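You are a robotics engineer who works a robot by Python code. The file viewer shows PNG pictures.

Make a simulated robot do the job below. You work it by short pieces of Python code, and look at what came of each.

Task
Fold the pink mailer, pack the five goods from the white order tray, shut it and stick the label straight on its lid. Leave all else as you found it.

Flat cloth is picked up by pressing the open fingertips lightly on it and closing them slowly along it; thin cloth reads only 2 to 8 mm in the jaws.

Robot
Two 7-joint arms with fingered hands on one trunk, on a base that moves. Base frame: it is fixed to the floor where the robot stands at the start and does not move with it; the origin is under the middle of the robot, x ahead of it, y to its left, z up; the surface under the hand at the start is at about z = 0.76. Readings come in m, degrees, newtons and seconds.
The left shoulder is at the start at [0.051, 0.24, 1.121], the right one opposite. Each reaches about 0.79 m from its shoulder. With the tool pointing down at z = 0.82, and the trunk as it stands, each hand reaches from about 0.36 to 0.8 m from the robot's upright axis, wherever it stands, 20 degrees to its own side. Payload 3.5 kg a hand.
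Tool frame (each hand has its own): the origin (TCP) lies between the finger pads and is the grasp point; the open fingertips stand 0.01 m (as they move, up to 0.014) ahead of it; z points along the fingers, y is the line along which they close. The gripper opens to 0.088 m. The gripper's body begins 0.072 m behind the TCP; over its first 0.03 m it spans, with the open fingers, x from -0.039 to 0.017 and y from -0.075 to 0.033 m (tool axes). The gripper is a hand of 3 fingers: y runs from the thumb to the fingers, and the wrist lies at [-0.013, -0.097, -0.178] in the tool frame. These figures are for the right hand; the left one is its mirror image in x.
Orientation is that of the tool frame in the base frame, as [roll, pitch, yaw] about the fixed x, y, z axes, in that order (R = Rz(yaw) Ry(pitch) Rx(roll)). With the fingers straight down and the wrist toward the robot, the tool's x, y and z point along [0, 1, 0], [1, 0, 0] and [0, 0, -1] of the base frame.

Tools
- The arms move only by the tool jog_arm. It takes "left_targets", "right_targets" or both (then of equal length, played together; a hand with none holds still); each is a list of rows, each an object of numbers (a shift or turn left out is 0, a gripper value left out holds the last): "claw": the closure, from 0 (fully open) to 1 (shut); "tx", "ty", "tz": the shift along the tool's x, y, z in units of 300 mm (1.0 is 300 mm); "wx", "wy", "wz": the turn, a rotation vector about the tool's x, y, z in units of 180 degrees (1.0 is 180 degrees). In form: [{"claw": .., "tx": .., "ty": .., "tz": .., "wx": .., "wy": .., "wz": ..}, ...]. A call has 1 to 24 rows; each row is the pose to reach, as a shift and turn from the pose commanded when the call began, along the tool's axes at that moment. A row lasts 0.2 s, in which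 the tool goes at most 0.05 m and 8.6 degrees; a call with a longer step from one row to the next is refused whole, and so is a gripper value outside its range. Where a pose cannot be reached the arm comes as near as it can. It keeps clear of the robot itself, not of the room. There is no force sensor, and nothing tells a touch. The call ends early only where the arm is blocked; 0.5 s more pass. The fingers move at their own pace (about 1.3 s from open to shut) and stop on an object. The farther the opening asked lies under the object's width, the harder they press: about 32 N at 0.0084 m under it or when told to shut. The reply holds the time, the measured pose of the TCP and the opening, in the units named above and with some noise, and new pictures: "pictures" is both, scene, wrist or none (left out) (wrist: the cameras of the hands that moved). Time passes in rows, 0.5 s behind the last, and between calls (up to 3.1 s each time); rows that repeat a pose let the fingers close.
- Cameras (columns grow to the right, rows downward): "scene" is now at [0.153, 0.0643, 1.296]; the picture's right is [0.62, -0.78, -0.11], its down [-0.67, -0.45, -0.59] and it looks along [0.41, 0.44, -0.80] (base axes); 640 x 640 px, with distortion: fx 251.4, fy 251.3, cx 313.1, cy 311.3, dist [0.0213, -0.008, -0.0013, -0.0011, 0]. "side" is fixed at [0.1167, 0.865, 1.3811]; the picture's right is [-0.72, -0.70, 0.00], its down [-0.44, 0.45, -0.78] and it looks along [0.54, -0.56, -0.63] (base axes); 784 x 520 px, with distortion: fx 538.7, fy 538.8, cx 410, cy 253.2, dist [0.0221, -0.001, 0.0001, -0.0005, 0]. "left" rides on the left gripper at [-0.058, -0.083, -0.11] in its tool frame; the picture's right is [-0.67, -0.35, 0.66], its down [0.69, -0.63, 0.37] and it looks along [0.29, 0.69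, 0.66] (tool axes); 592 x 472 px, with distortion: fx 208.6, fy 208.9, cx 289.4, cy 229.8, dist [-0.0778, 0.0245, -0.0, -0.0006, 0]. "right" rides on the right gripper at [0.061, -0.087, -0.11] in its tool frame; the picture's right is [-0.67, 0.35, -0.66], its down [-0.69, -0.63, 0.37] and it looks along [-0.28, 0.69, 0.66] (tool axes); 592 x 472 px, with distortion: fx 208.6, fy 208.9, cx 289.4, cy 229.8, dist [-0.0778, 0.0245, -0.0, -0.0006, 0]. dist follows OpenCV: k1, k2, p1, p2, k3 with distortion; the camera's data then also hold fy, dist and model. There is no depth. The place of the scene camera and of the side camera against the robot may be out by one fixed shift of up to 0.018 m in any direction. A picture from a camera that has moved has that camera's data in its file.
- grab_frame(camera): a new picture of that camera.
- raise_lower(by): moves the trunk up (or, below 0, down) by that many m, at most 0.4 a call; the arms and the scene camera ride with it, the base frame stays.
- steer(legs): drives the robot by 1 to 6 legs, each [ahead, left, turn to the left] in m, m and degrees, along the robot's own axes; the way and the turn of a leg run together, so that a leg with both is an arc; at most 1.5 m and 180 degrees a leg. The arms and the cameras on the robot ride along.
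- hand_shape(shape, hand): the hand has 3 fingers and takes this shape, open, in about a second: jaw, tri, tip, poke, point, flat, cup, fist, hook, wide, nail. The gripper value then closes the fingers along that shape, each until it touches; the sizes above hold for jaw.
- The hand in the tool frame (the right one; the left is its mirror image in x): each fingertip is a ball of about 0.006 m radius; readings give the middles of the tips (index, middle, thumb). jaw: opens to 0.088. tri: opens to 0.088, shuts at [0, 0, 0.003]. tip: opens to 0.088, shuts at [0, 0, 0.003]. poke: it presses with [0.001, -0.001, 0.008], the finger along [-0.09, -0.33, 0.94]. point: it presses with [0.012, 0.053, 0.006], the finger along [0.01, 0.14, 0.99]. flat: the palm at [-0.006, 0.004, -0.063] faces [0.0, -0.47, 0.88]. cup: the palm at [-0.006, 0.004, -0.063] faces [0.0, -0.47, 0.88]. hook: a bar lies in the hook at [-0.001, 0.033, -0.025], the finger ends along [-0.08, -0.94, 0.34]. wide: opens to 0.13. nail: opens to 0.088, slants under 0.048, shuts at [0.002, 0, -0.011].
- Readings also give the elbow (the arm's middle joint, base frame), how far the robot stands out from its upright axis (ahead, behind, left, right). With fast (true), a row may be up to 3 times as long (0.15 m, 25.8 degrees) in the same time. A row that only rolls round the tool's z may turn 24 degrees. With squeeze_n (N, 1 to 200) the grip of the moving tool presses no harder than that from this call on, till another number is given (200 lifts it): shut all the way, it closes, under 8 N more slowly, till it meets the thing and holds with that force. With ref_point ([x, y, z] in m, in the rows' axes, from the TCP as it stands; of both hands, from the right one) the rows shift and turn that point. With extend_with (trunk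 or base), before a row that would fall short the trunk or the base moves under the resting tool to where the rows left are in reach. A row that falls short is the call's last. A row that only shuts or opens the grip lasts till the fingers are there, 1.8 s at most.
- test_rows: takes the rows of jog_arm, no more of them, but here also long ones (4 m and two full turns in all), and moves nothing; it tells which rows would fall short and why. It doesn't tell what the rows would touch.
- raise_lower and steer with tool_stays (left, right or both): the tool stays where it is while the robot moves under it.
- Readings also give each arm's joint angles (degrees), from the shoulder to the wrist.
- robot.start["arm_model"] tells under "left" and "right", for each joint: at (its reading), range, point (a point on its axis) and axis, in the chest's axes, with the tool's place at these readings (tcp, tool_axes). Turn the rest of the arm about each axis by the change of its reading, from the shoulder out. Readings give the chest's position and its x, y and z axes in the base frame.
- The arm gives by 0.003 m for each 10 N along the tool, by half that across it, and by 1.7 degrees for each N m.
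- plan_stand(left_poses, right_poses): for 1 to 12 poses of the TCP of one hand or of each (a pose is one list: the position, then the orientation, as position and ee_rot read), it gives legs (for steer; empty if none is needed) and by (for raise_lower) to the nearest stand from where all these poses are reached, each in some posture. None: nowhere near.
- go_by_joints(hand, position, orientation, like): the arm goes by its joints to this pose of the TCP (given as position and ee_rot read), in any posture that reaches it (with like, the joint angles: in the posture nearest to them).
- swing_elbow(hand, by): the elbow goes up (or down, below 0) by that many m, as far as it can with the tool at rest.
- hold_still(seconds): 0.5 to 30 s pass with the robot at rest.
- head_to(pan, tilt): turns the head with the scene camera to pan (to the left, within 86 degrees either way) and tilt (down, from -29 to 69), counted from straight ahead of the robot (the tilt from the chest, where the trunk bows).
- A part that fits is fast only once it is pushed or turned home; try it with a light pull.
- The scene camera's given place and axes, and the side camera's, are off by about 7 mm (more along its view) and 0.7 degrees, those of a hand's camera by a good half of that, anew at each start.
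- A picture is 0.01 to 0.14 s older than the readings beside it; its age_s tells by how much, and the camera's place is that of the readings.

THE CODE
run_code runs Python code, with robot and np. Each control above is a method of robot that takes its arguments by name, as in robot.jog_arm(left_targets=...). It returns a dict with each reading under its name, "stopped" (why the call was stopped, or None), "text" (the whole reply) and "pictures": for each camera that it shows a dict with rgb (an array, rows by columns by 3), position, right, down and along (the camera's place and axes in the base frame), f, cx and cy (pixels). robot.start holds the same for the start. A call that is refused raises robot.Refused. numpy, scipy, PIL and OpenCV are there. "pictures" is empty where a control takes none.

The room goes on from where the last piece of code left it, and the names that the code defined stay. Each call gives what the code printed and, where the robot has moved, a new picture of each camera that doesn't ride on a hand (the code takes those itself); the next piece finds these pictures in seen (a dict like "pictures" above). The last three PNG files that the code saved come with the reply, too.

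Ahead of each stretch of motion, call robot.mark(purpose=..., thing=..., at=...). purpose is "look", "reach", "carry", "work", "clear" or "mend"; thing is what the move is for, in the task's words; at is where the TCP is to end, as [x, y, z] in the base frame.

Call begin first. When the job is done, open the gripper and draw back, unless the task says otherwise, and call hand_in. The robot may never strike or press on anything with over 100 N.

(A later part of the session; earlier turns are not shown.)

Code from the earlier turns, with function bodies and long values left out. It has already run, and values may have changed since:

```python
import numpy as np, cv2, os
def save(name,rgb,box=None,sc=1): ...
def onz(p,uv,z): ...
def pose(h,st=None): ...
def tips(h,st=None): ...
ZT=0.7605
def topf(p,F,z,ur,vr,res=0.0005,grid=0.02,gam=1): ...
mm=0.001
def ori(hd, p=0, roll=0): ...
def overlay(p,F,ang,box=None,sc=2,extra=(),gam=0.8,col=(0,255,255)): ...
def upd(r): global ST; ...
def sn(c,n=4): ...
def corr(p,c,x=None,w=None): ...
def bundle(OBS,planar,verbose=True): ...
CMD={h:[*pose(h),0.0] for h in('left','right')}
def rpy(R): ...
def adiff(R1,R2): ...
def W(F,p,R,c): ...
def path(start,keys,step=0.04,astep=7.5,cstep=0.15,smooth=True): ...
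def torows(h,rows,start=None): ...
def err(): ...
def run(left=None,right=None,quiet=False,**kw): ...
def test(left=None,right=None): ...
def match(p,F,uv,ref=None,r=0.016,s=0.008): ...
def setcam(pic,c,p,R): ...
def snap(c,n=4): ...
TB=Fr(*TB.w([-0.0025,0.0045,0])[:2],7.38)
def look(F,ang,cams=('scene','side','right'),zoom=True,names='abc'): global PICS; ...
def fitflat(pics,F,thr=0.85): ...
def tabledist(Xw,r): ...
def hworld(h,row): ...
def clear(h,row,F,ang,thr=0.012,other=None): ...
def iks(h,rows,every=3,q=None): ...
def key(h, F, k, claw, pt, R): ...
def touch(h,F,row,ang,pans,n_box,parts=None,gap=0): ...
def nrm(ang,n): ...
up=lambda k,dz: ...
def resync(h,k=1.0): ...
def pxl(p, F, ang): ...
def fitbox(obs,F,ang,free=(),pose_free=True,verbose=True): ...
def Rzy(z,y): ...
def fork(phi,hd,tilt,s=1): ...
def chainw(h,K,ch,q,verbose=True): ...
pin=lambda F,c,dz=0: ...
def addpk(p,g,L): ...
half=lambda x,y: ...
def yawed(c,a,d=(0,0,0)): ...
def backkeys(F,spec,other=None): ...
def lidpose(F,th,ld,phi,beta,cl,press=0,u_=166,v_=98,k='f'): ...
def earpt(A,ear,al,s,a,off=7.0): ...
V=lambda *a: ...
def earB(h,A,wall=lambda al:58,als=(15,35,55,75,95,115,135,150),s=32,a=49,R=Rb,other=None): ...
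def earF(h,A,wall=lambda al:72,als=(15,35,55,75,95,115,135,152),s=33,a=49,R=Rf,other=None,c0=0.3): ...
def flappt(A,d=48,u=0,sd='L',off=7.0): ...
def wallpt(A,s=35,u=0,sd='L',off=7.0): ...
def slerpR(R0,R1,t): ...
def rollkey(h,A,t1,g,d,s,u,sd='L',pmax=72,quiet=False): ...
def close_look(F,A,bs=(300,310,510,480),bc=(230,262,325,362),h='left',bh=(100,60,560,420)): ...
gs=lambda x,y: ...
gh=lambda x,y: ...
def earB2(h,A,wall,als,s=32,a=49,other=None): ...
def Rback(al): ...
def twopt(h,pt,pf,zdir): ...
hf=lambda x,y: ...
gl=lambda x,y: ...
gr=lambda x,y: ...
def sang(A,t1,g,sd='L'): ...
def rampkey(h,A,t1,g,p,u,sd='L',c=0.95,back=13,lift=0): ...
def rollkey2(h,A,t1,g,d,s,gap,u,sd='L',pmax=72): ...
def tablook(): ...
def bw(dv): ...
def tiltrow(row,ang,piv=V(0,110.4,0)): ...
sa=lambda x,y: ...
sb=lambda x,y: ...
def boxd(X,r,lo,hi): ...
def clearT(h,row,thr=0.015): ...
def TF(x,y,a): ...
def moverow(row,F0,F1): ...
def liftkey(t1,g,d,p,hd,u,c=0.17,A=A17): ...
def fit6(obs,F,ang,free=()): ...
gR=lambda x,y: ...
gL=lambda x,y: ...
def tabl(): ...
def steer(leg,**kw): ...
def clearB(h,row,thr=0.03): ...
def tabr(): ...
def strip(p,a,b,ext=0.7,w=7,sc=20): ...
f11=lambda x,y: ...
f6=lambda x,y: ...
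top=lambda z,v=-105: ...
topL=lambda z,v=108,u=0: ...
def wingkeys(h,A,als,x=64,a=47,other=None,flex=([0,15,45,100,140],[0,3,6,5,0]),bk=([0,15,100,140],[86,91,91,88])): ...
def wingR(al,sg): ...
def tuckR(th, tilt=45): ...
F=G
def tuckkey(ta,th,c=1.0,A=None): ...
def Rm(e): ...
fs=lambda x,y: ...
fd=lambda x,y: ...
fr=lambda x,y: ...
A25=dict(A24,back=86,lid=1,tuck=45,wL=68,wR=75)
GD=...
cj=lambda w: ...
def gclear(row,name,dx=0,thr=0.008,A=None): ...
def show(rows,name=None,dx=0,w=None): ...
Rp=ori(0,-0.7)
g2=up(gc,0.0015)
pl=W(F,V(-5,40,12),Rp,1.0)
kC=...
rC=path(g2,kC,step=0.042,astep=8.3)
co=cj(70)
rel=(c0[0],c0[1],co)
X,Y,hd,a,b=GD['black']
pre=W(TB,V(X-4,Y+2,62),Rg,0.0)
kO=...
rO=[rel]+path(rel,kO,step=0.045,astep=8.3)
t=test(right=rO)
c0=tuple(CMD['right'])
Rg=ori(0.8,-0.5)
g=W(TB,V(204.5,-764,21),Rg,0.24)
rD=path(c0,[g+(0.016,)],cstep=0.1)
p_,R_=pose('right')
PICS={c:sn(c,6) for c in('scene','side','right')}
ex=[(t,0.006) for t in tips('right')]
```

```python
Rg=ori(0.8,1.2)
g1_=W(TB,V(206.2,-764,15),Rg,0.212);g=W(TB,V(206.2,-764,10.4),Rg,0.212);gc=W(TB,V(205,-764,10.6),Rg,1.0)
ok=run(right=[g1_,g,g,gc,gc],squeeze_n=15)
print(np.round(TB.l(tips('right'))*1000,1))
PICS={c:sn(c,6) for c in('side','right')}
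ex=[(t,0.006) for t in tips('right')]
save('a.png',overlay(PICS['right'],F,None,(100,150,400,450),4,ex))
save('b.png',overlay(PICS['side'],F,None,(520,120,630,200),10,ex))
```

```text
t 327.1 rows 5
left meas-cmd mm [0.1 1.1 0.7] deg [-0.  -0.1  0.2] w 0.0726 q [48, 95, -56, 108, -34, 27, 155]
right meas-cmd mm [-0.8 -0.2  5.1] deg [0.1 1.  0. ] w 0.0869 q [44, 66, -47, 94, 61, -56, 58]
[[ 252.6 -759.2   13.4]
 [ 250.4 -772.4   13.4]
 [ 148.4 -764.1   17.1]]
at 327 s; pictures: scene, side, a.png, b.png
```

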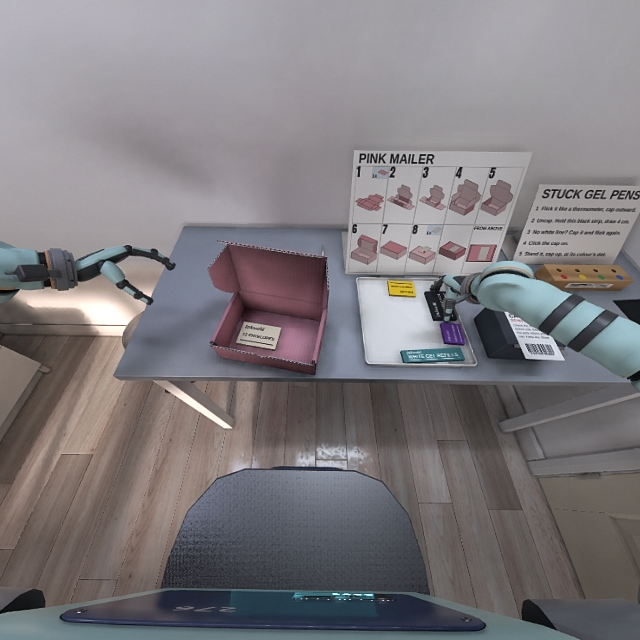

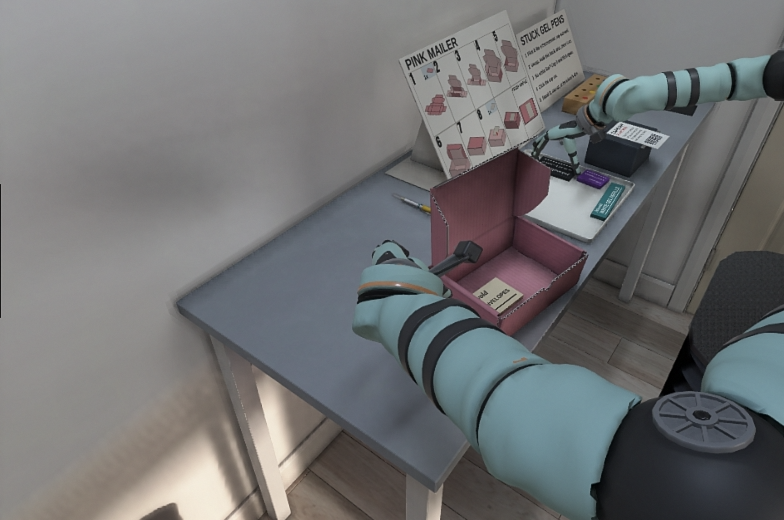

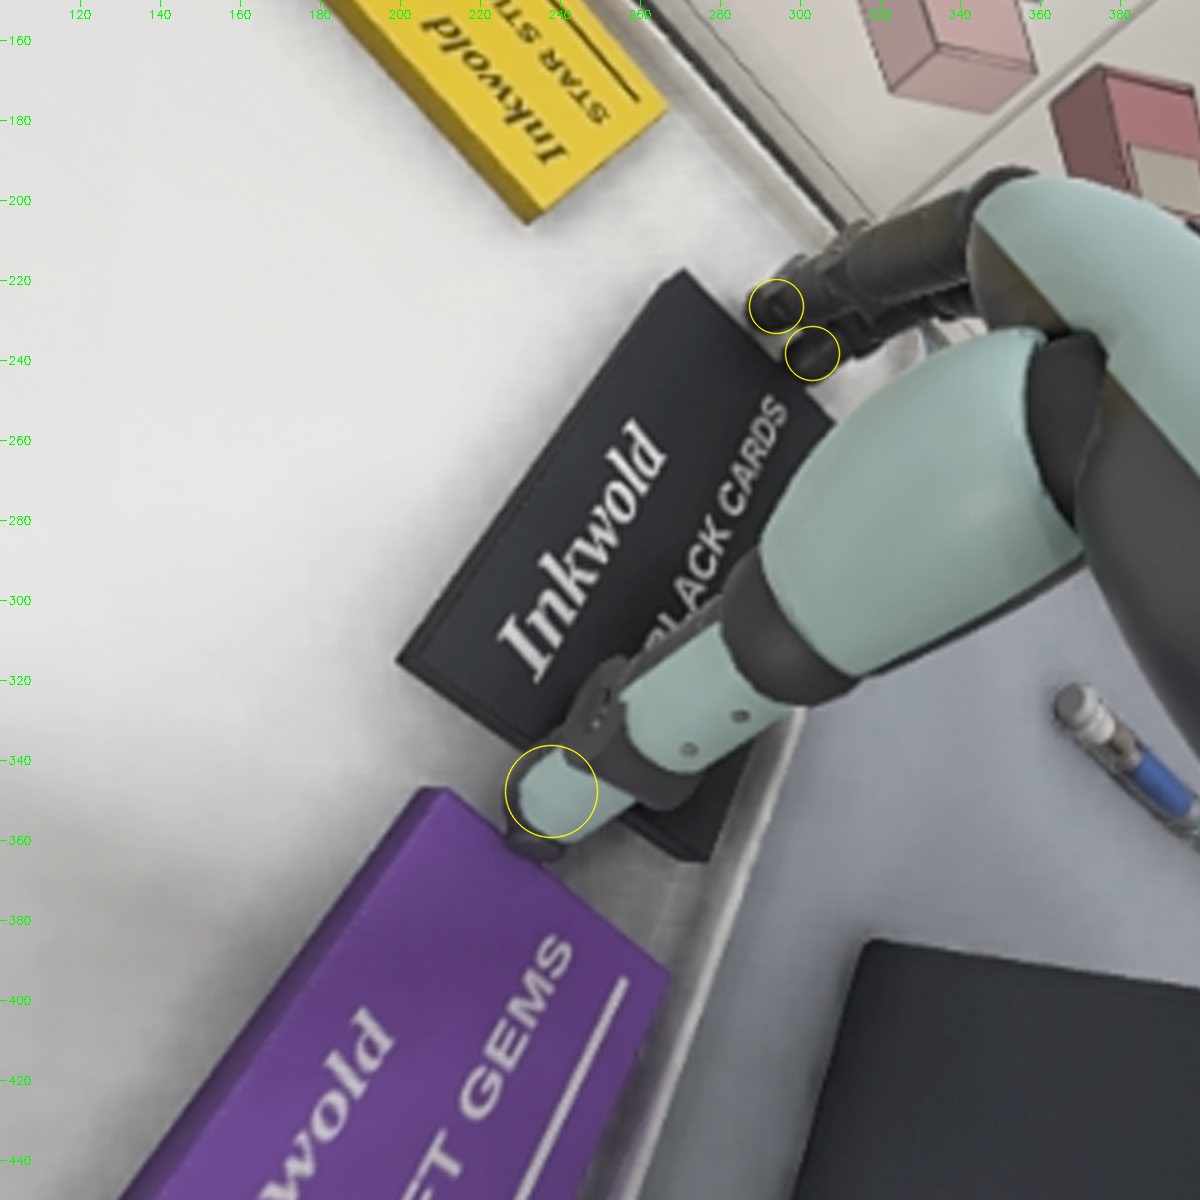

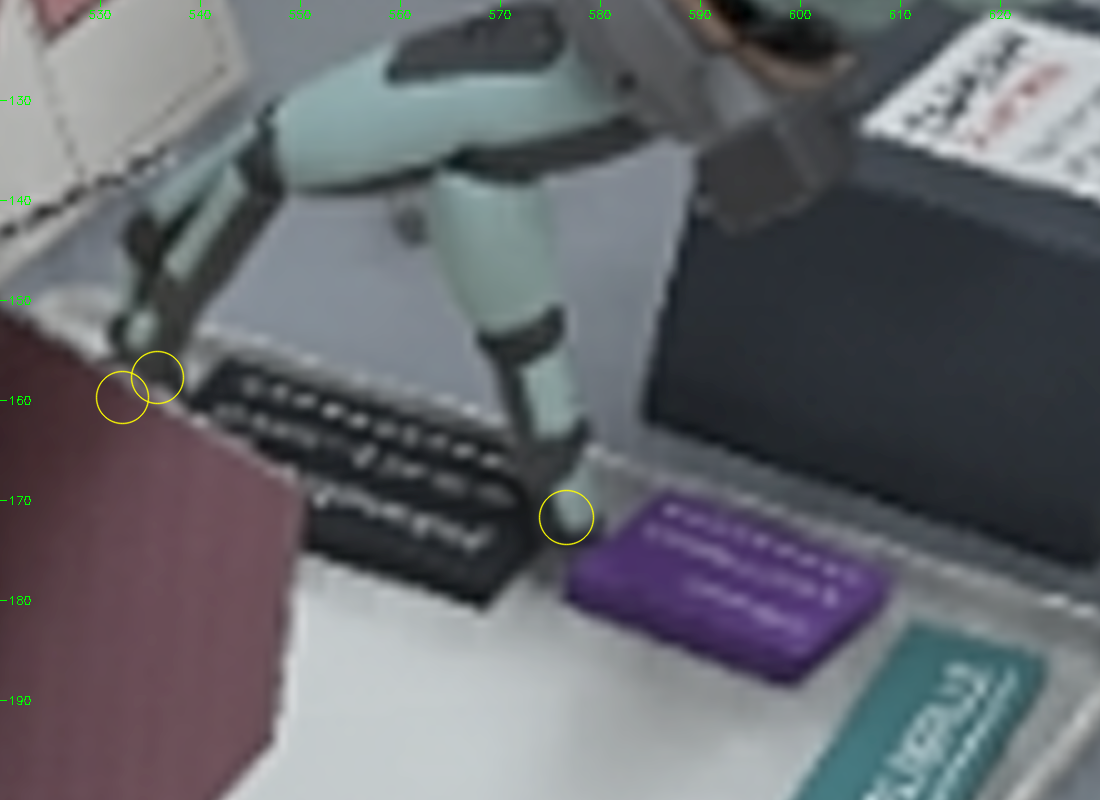

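```python
pr=PICS['right'];f4=lambda x,y:np.array([100+x/4,150+y/4])
for n,(x,y,z) in {'black nl bottom':(397,660,3),'black nl top':(413,655,11.5),'black nr top':(708,860,11.5),'black fl top':(683,268,11.5),'black far edge':(830,420,11.5),'purple fl top':(443,787,12),'purple fr top':(671,972,12),'nail a':(507,838,12),'nail b':(555,862,12),'yellow nr top':(537,210,11),'yellow fr top':(668,105,11)}.items():
    print(n,(TB.l(onz(pr,f4(x,y),ZT+z*mm))*1000).round(1))
save('a.png',topf(pr,TB,0.012,(0.11,0.29),(-0.82,-0.70),0.00016,0.01,gam=0.6))
save('b.png',overlay(pr,F,None,(190,300,290,400),11,[],gam=0.5))
```

```text
black nl bottom [ 153.8 -739.8    3. ]
black nl top [ 153.3 -739.1   11.5]
black nr top [ 154.7 -796.2   11.5]
black fl top [ 241.8 -737.7   11.5]
black far edge [ 241.9 -784.7   11.5]
purple fl top [ 142.5 -752.5   12. ]
purple fr top [ 139.5 -796.9   12. ]
nail a [ 141.9 -764.    12. ]
nail b [ 142.8 -772.1   12. ]
yellow nr top [ 225.4 -709.3   11. ]
yellow fr top [ 275.5 -712.5   11. ]
at 327 s; pictures: a.png, b.png
```

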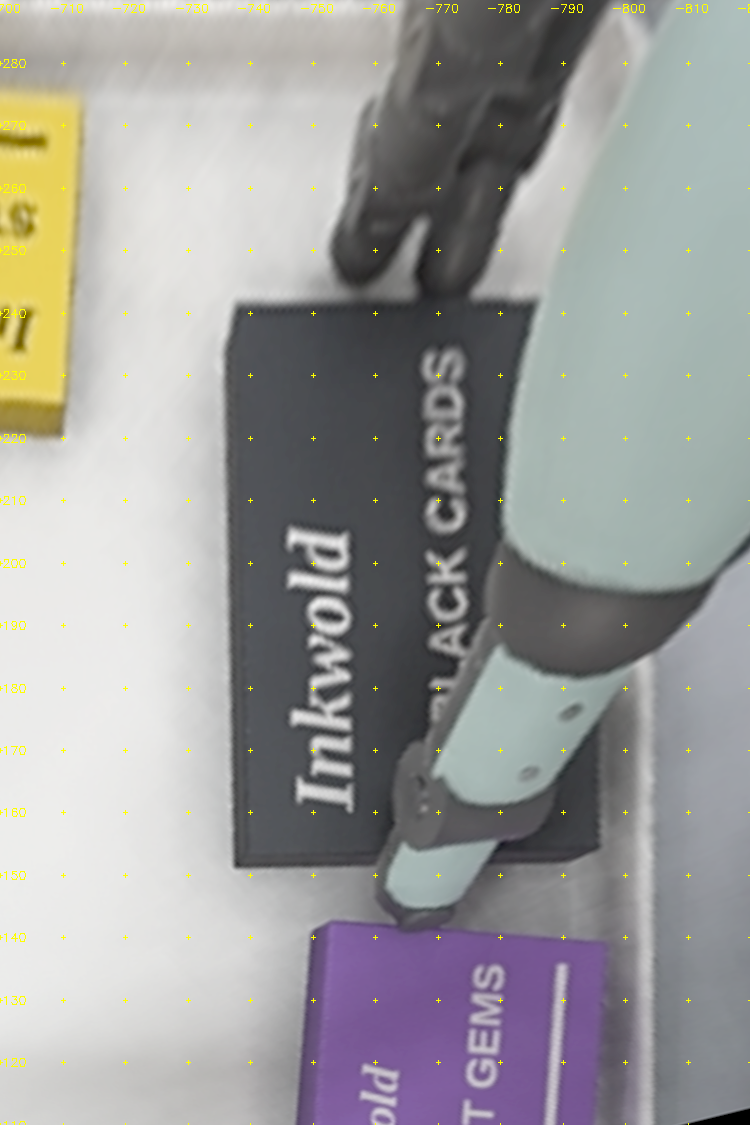

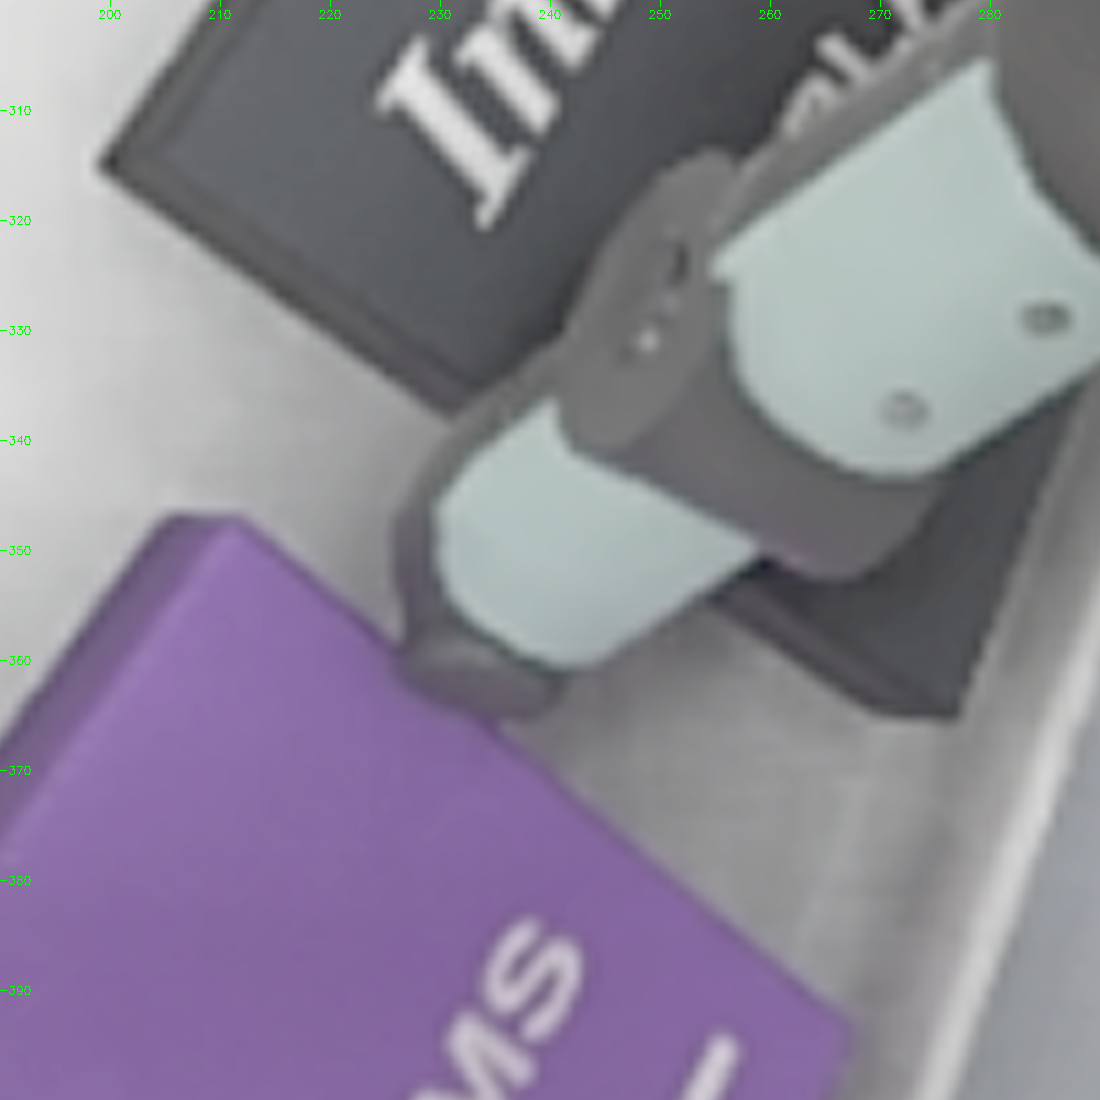

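```python
def tw(x,y,z,c=0.212): return W(TB,V(x+57.2,y,z),Rg,c)
rows=[tw(148.5,-763,21),tw(145.5,-750,23),tw(143.5,-741.5,20),tw(143.5,-741.5,12),tw(143.5,-741.5,11),tw(149,-743,11),tw(152.5,-752,11),tw(152.5,-765,10.8),tw(152,-765.5,10.8)]
robot.mark(purpose='mend',thing='bring the thumb down beside the black pack',at=rows[-1][0].tolist())
ok=run(right=rows)
print(np.round(TB.l(tips('right'))*1000,1))
z=TB.l(pose('right')[0])[2]*1000
if ok and z<13:
    gc=W(TB,V(207.5,-765.5,10.8),Rg,1.0)
    robot.mark(purpose='reach',thing='black pack of cards in the order tray',at=gc[0].tolist())
    ok=run(right=[gc,gc],squeeze_n=15);print(np.round(TB.l(tips('right'))*1000,1))
PICS={c:sn(c,6) for c in('side','right')}
ex=[(t,0.006) for t in tips('right')]
save('a.png',overlay(PICS['right'],F,None,(100,150,400,450),4,ex,gam=0.6))
save('b.png',overlay(PICS['side'],F,None,(520,120,630,200),10,ex))
```

```text
t 329.5 rows 9
left meas-cmd mm [ 0.1 -0.7  2.3] deg [-0.  -0.1  0.2] w 0.0726 q [48, 95, -56, 108, -34, 27, 155]
right meas-cmd mm [ 0.3 -1.2 -0.8] deg [0.1 0.2 0. ] w 0.1025 q [44, 66, -48, 93, 60, -54, 58]
[[ 266.  -760.    13.2]
 [ 266.1 -775.4   12.2]
 [ 152.5 -767.1   13. ]]
t 330.3 rows 2
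left meas-cmd mm [-0.2 -0.6  2.4] deg [-0.  -0.1  0.2] w 0.0726 q [48, 95, -56, 108, -34, 27, 155]
right meas-cmd mm [-0.4 -0.6  1.6] deg [0.1 0.1 0. ] w 0.0882 q [44, 67, -48, 93, 59, -54, 59]
[[ 256.8 -759.9   12. ]
 [ 257.4 -774.5   10.4]
 [ 155.  -768.1    9.8]]
at 330 s; pictures: scene, side, a.png, b.png
```

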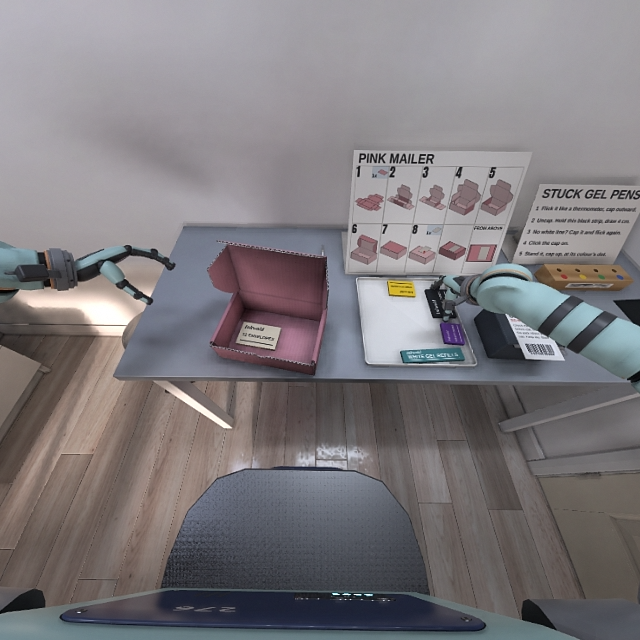

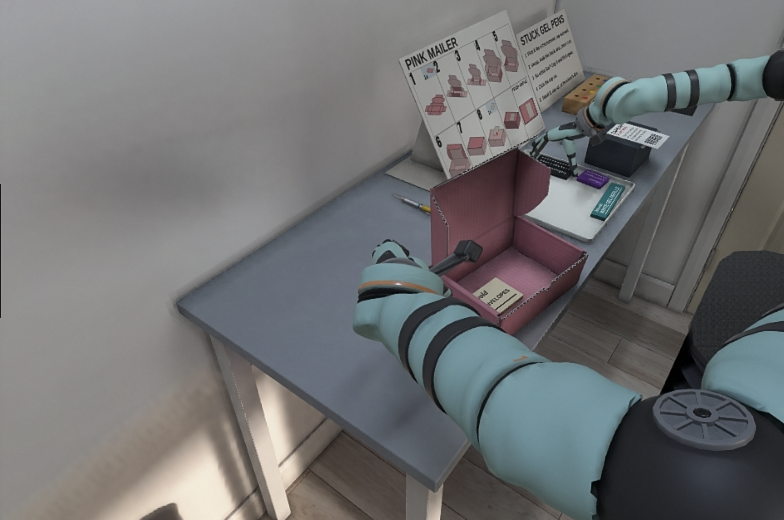

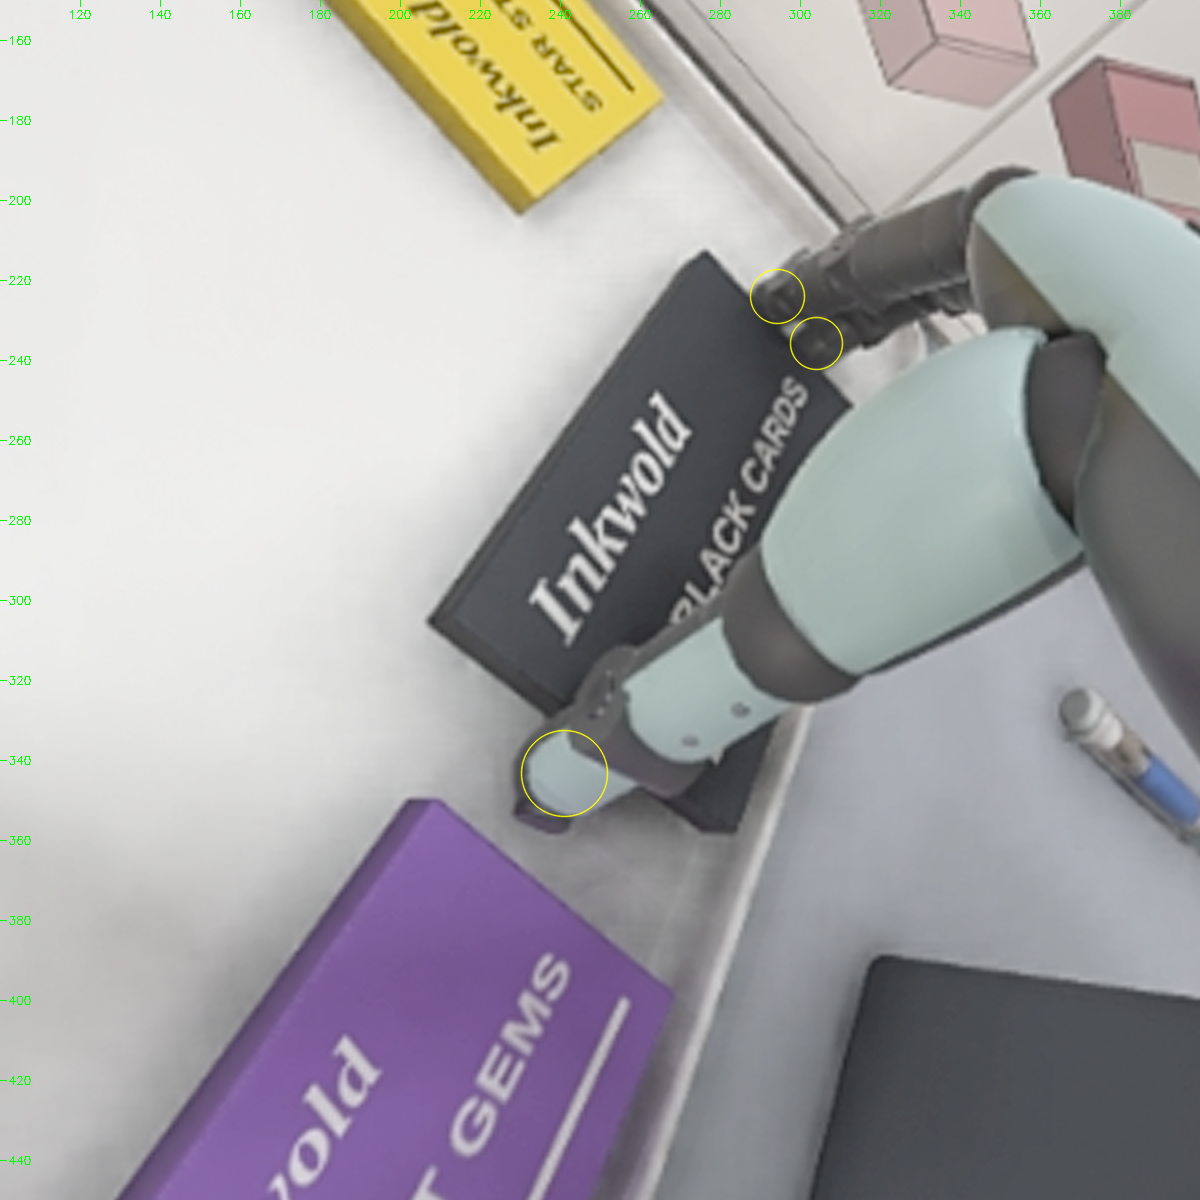

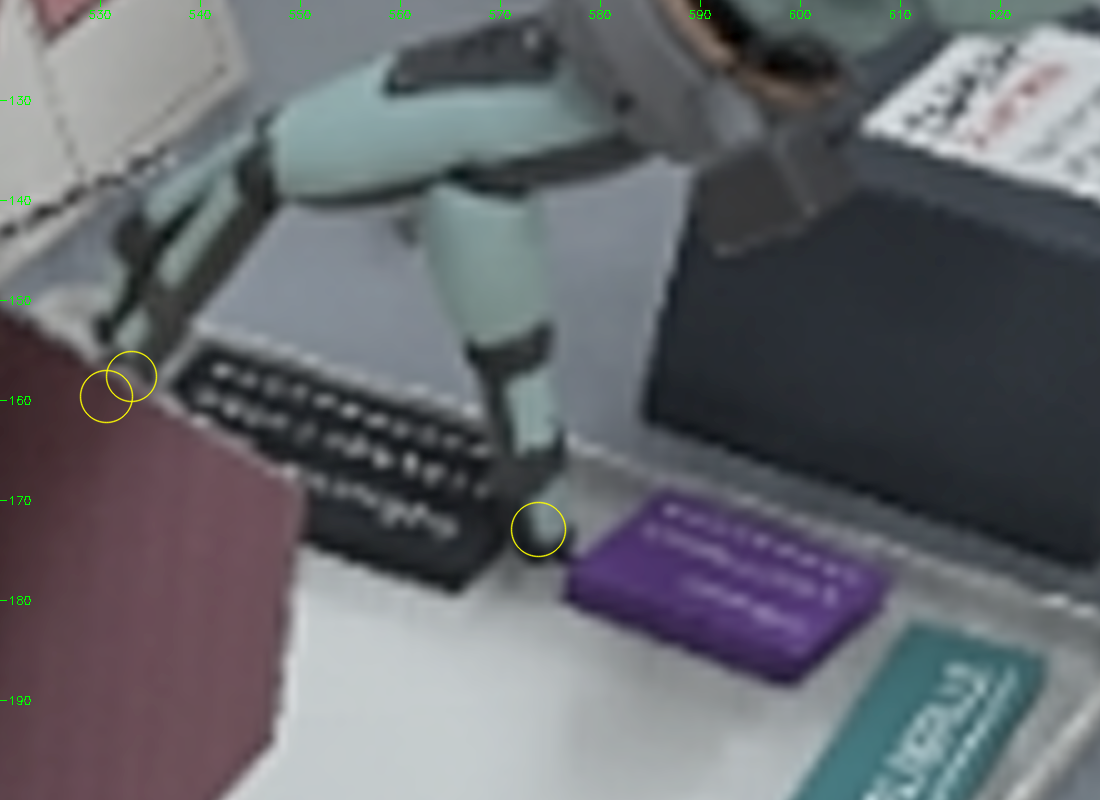

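```python
pl=W(F,V(-1,-52,12.5),ori(0,1.2),1.0)
robot.mark(purpose='carry',thing='black pack into the pink mailer',at=pl[0].tolist())
rows=[up(gc,0.006),W(TB,V(207.5,-764,25),Rg,1.0),W(TB,V(204,-760,38),Rg,1.0)]
ok=run(right=rows);print(np.round(TB.l(tips('right'))*1000,1))
PICS={c:sn(c,6) for c in('side','right')}
ex=[(t,0.006) for t in tips('right')]
save('a.png',overlay(PICS['right'],F,None,(100,150,400,450),4,ex,gam=0.6))
save('b.png',overlay(PICS['side'],F,None,(520,110,630,190),10,ex))
```

```text
t 331.4 rows 3
left meas-cmd mm [-0.  -0.7  2.3] deg [-0.  -0.1  0.2] w 0.0726 q [48, 95, -56, 108, -34, 27, 155]
right meas-cmd mm [ 0.2 -1.8 -0.8] deg [0.1 0.2 0. ] w 0.0817 q [45, 69, -47, 97, 62, -58, 61]
[[ 252.4 -756.    35. ]
 [ 251.7 -771.2   34.8]
 [ 155.1 -762.5   34.7]]
at 331 s; pictures: scene, side, a.png, b.png
```

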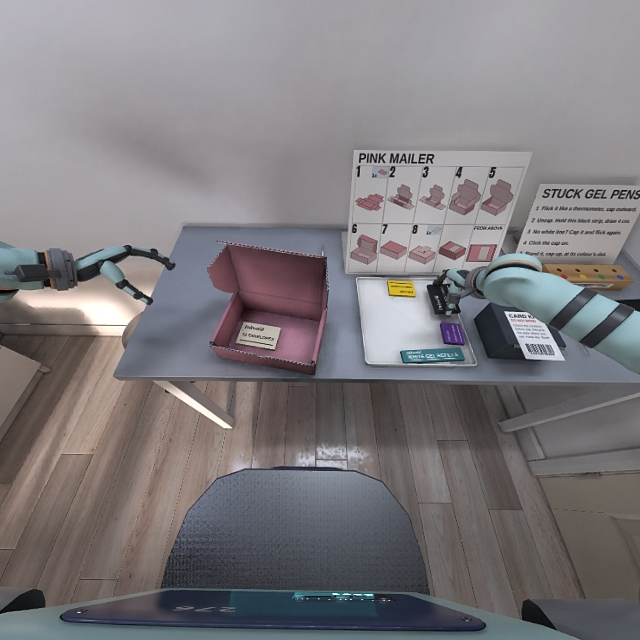

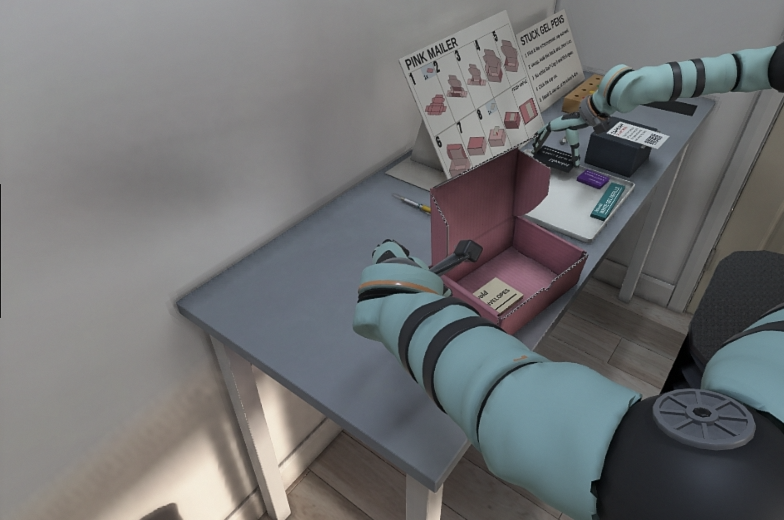

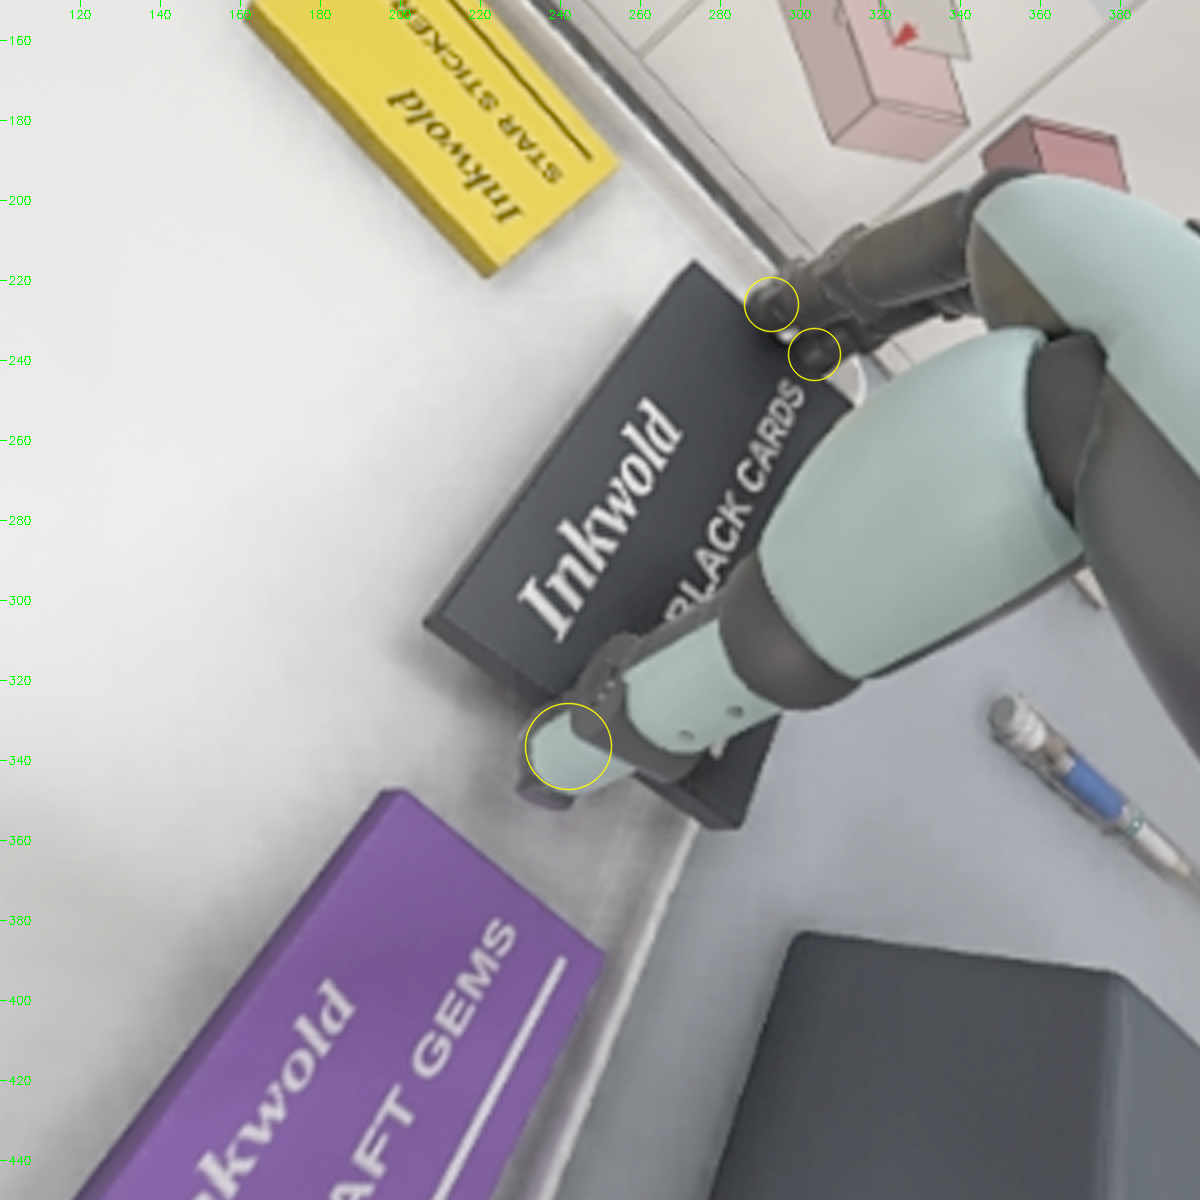

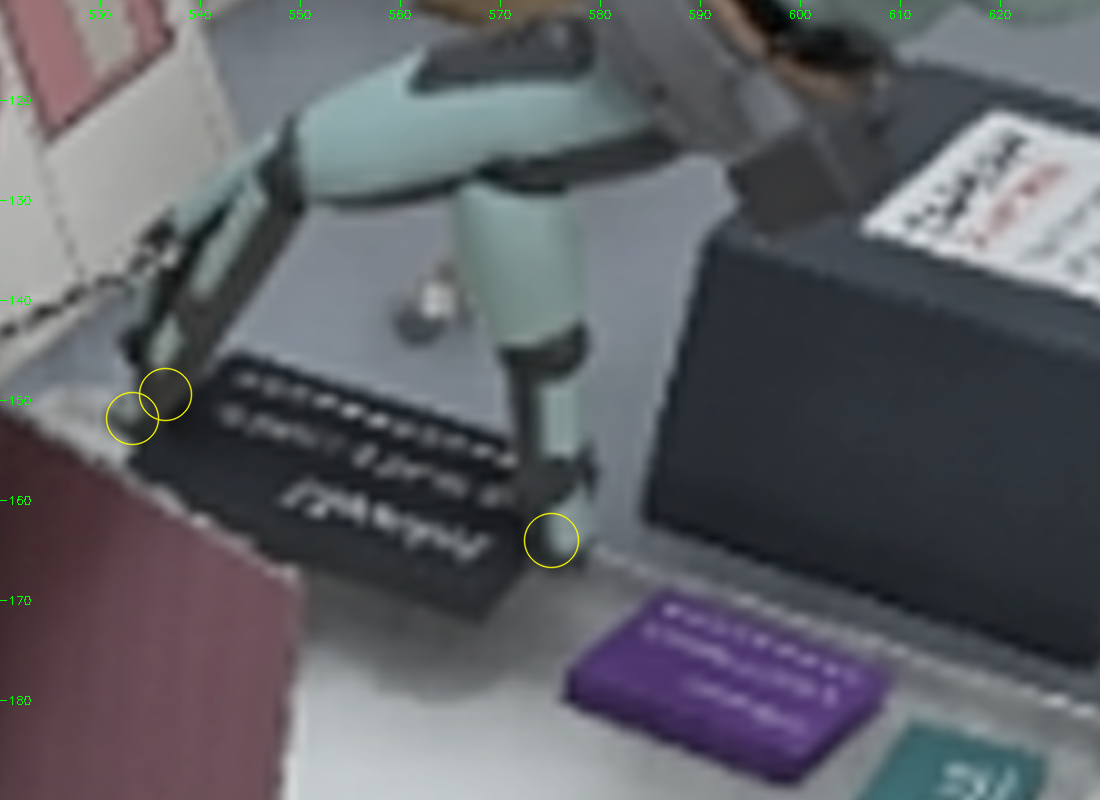

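```python
c0=tuple(CMD['right']);Rp=ori(0,1.2);GD['black']=(202,-766,0.5,86,57)
pl=W(F,V(-2,-49,13),Rp,1.0)
kC=[W(TB,V(165,-705,75),Rg,1.0),W(F,V(-25,-235,102),ori(7,1.2),1.0),W(F,V(-52,-160,104),ori(3,1.2),1.0),W(F,V(-54,-100,103),Rp,1.0),W(F,V(-43,-58,102),Rp,1.0)+(0.03,),W(F,V(-13,-48,98),Rp,1.0)+(0.03,),up(pl,0.058)+(0.028,),up(pl,0.012)+(0.025,),pl+(0.008,)]
rC=path(c0,kC,step=0.04,astep=8.3)
show(rC,'black',w=87);t=test(right=rC)
if 'every row' in t['text']:
    ok=run(right=rC);print(np.round(F.l(tips('right'))*1000,1))
    look(F,A25,['scene','right','left'])
```

```text
0 [ 159. -364.   60.] 1.0   
1 [ 134. -341.   75.] 1.0   
2 [ 104. -321.   83.] 1.0   
3 [  68. -302.   90.] 1.0   
4 [  32. -283.   96.] 1.0   
5 [  -0. -262.   99.] 1.0   
6 [ -24. -237.  102.] 1.0   
7 [ -40. -205.  103.] 1.0   
8 [ -51. -167.  104.] 1.0   
9 [ -53. -128.  104.] 1.0   
10 [-54. -92. 103.] 1.0   
11 [-46. -63. 102.] 1.0   
12 [-23. -50. 100.] 1.0   
13 [ -5. -48.  85.] 1.0   
14 [ -2. -49.  57.] 1.0   
15 [ -2. -49.  32.] 1.0   
16 [ -2. -49.  19.] 1.0 idx/floor 10, mid/floor 9, thb/floor 9  good/floor 6
17 [ -2. -49.  13.] 1.0 idx/floor 4, mid/floor 3, thb/floor 3, idx/table 6, mid/table 5, thb/table 5  good/floor 1
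every row is in reach
right fingertips at the last pose, as now bent (base frame): [[0.504, 0.219, 0.772], [0.503, 0.204, 0.772], [0.407, 0.22, 0.771]]
t 335.5 rows 18
left meas-cmd mm [-0.2 -0.1  1.2] deg [-0.  -0.1  0.2] w 0.0726 q [48, 95, -56, 108, -34, 27, 155]
right meas-cmd mm [0.4 0.6 2. ] deg [0.2 0.1 0.1] w 0.0837 q [71, 20, -80, 102, 66, -119, 146]
[[ 46.8 -43.1  12.8]
 [ 45.9 -58.3  12.7]
 [-50.8 -49.8  11.9]]
at 335 s; pictures: scene, side, a.png, b.png, c.png
```

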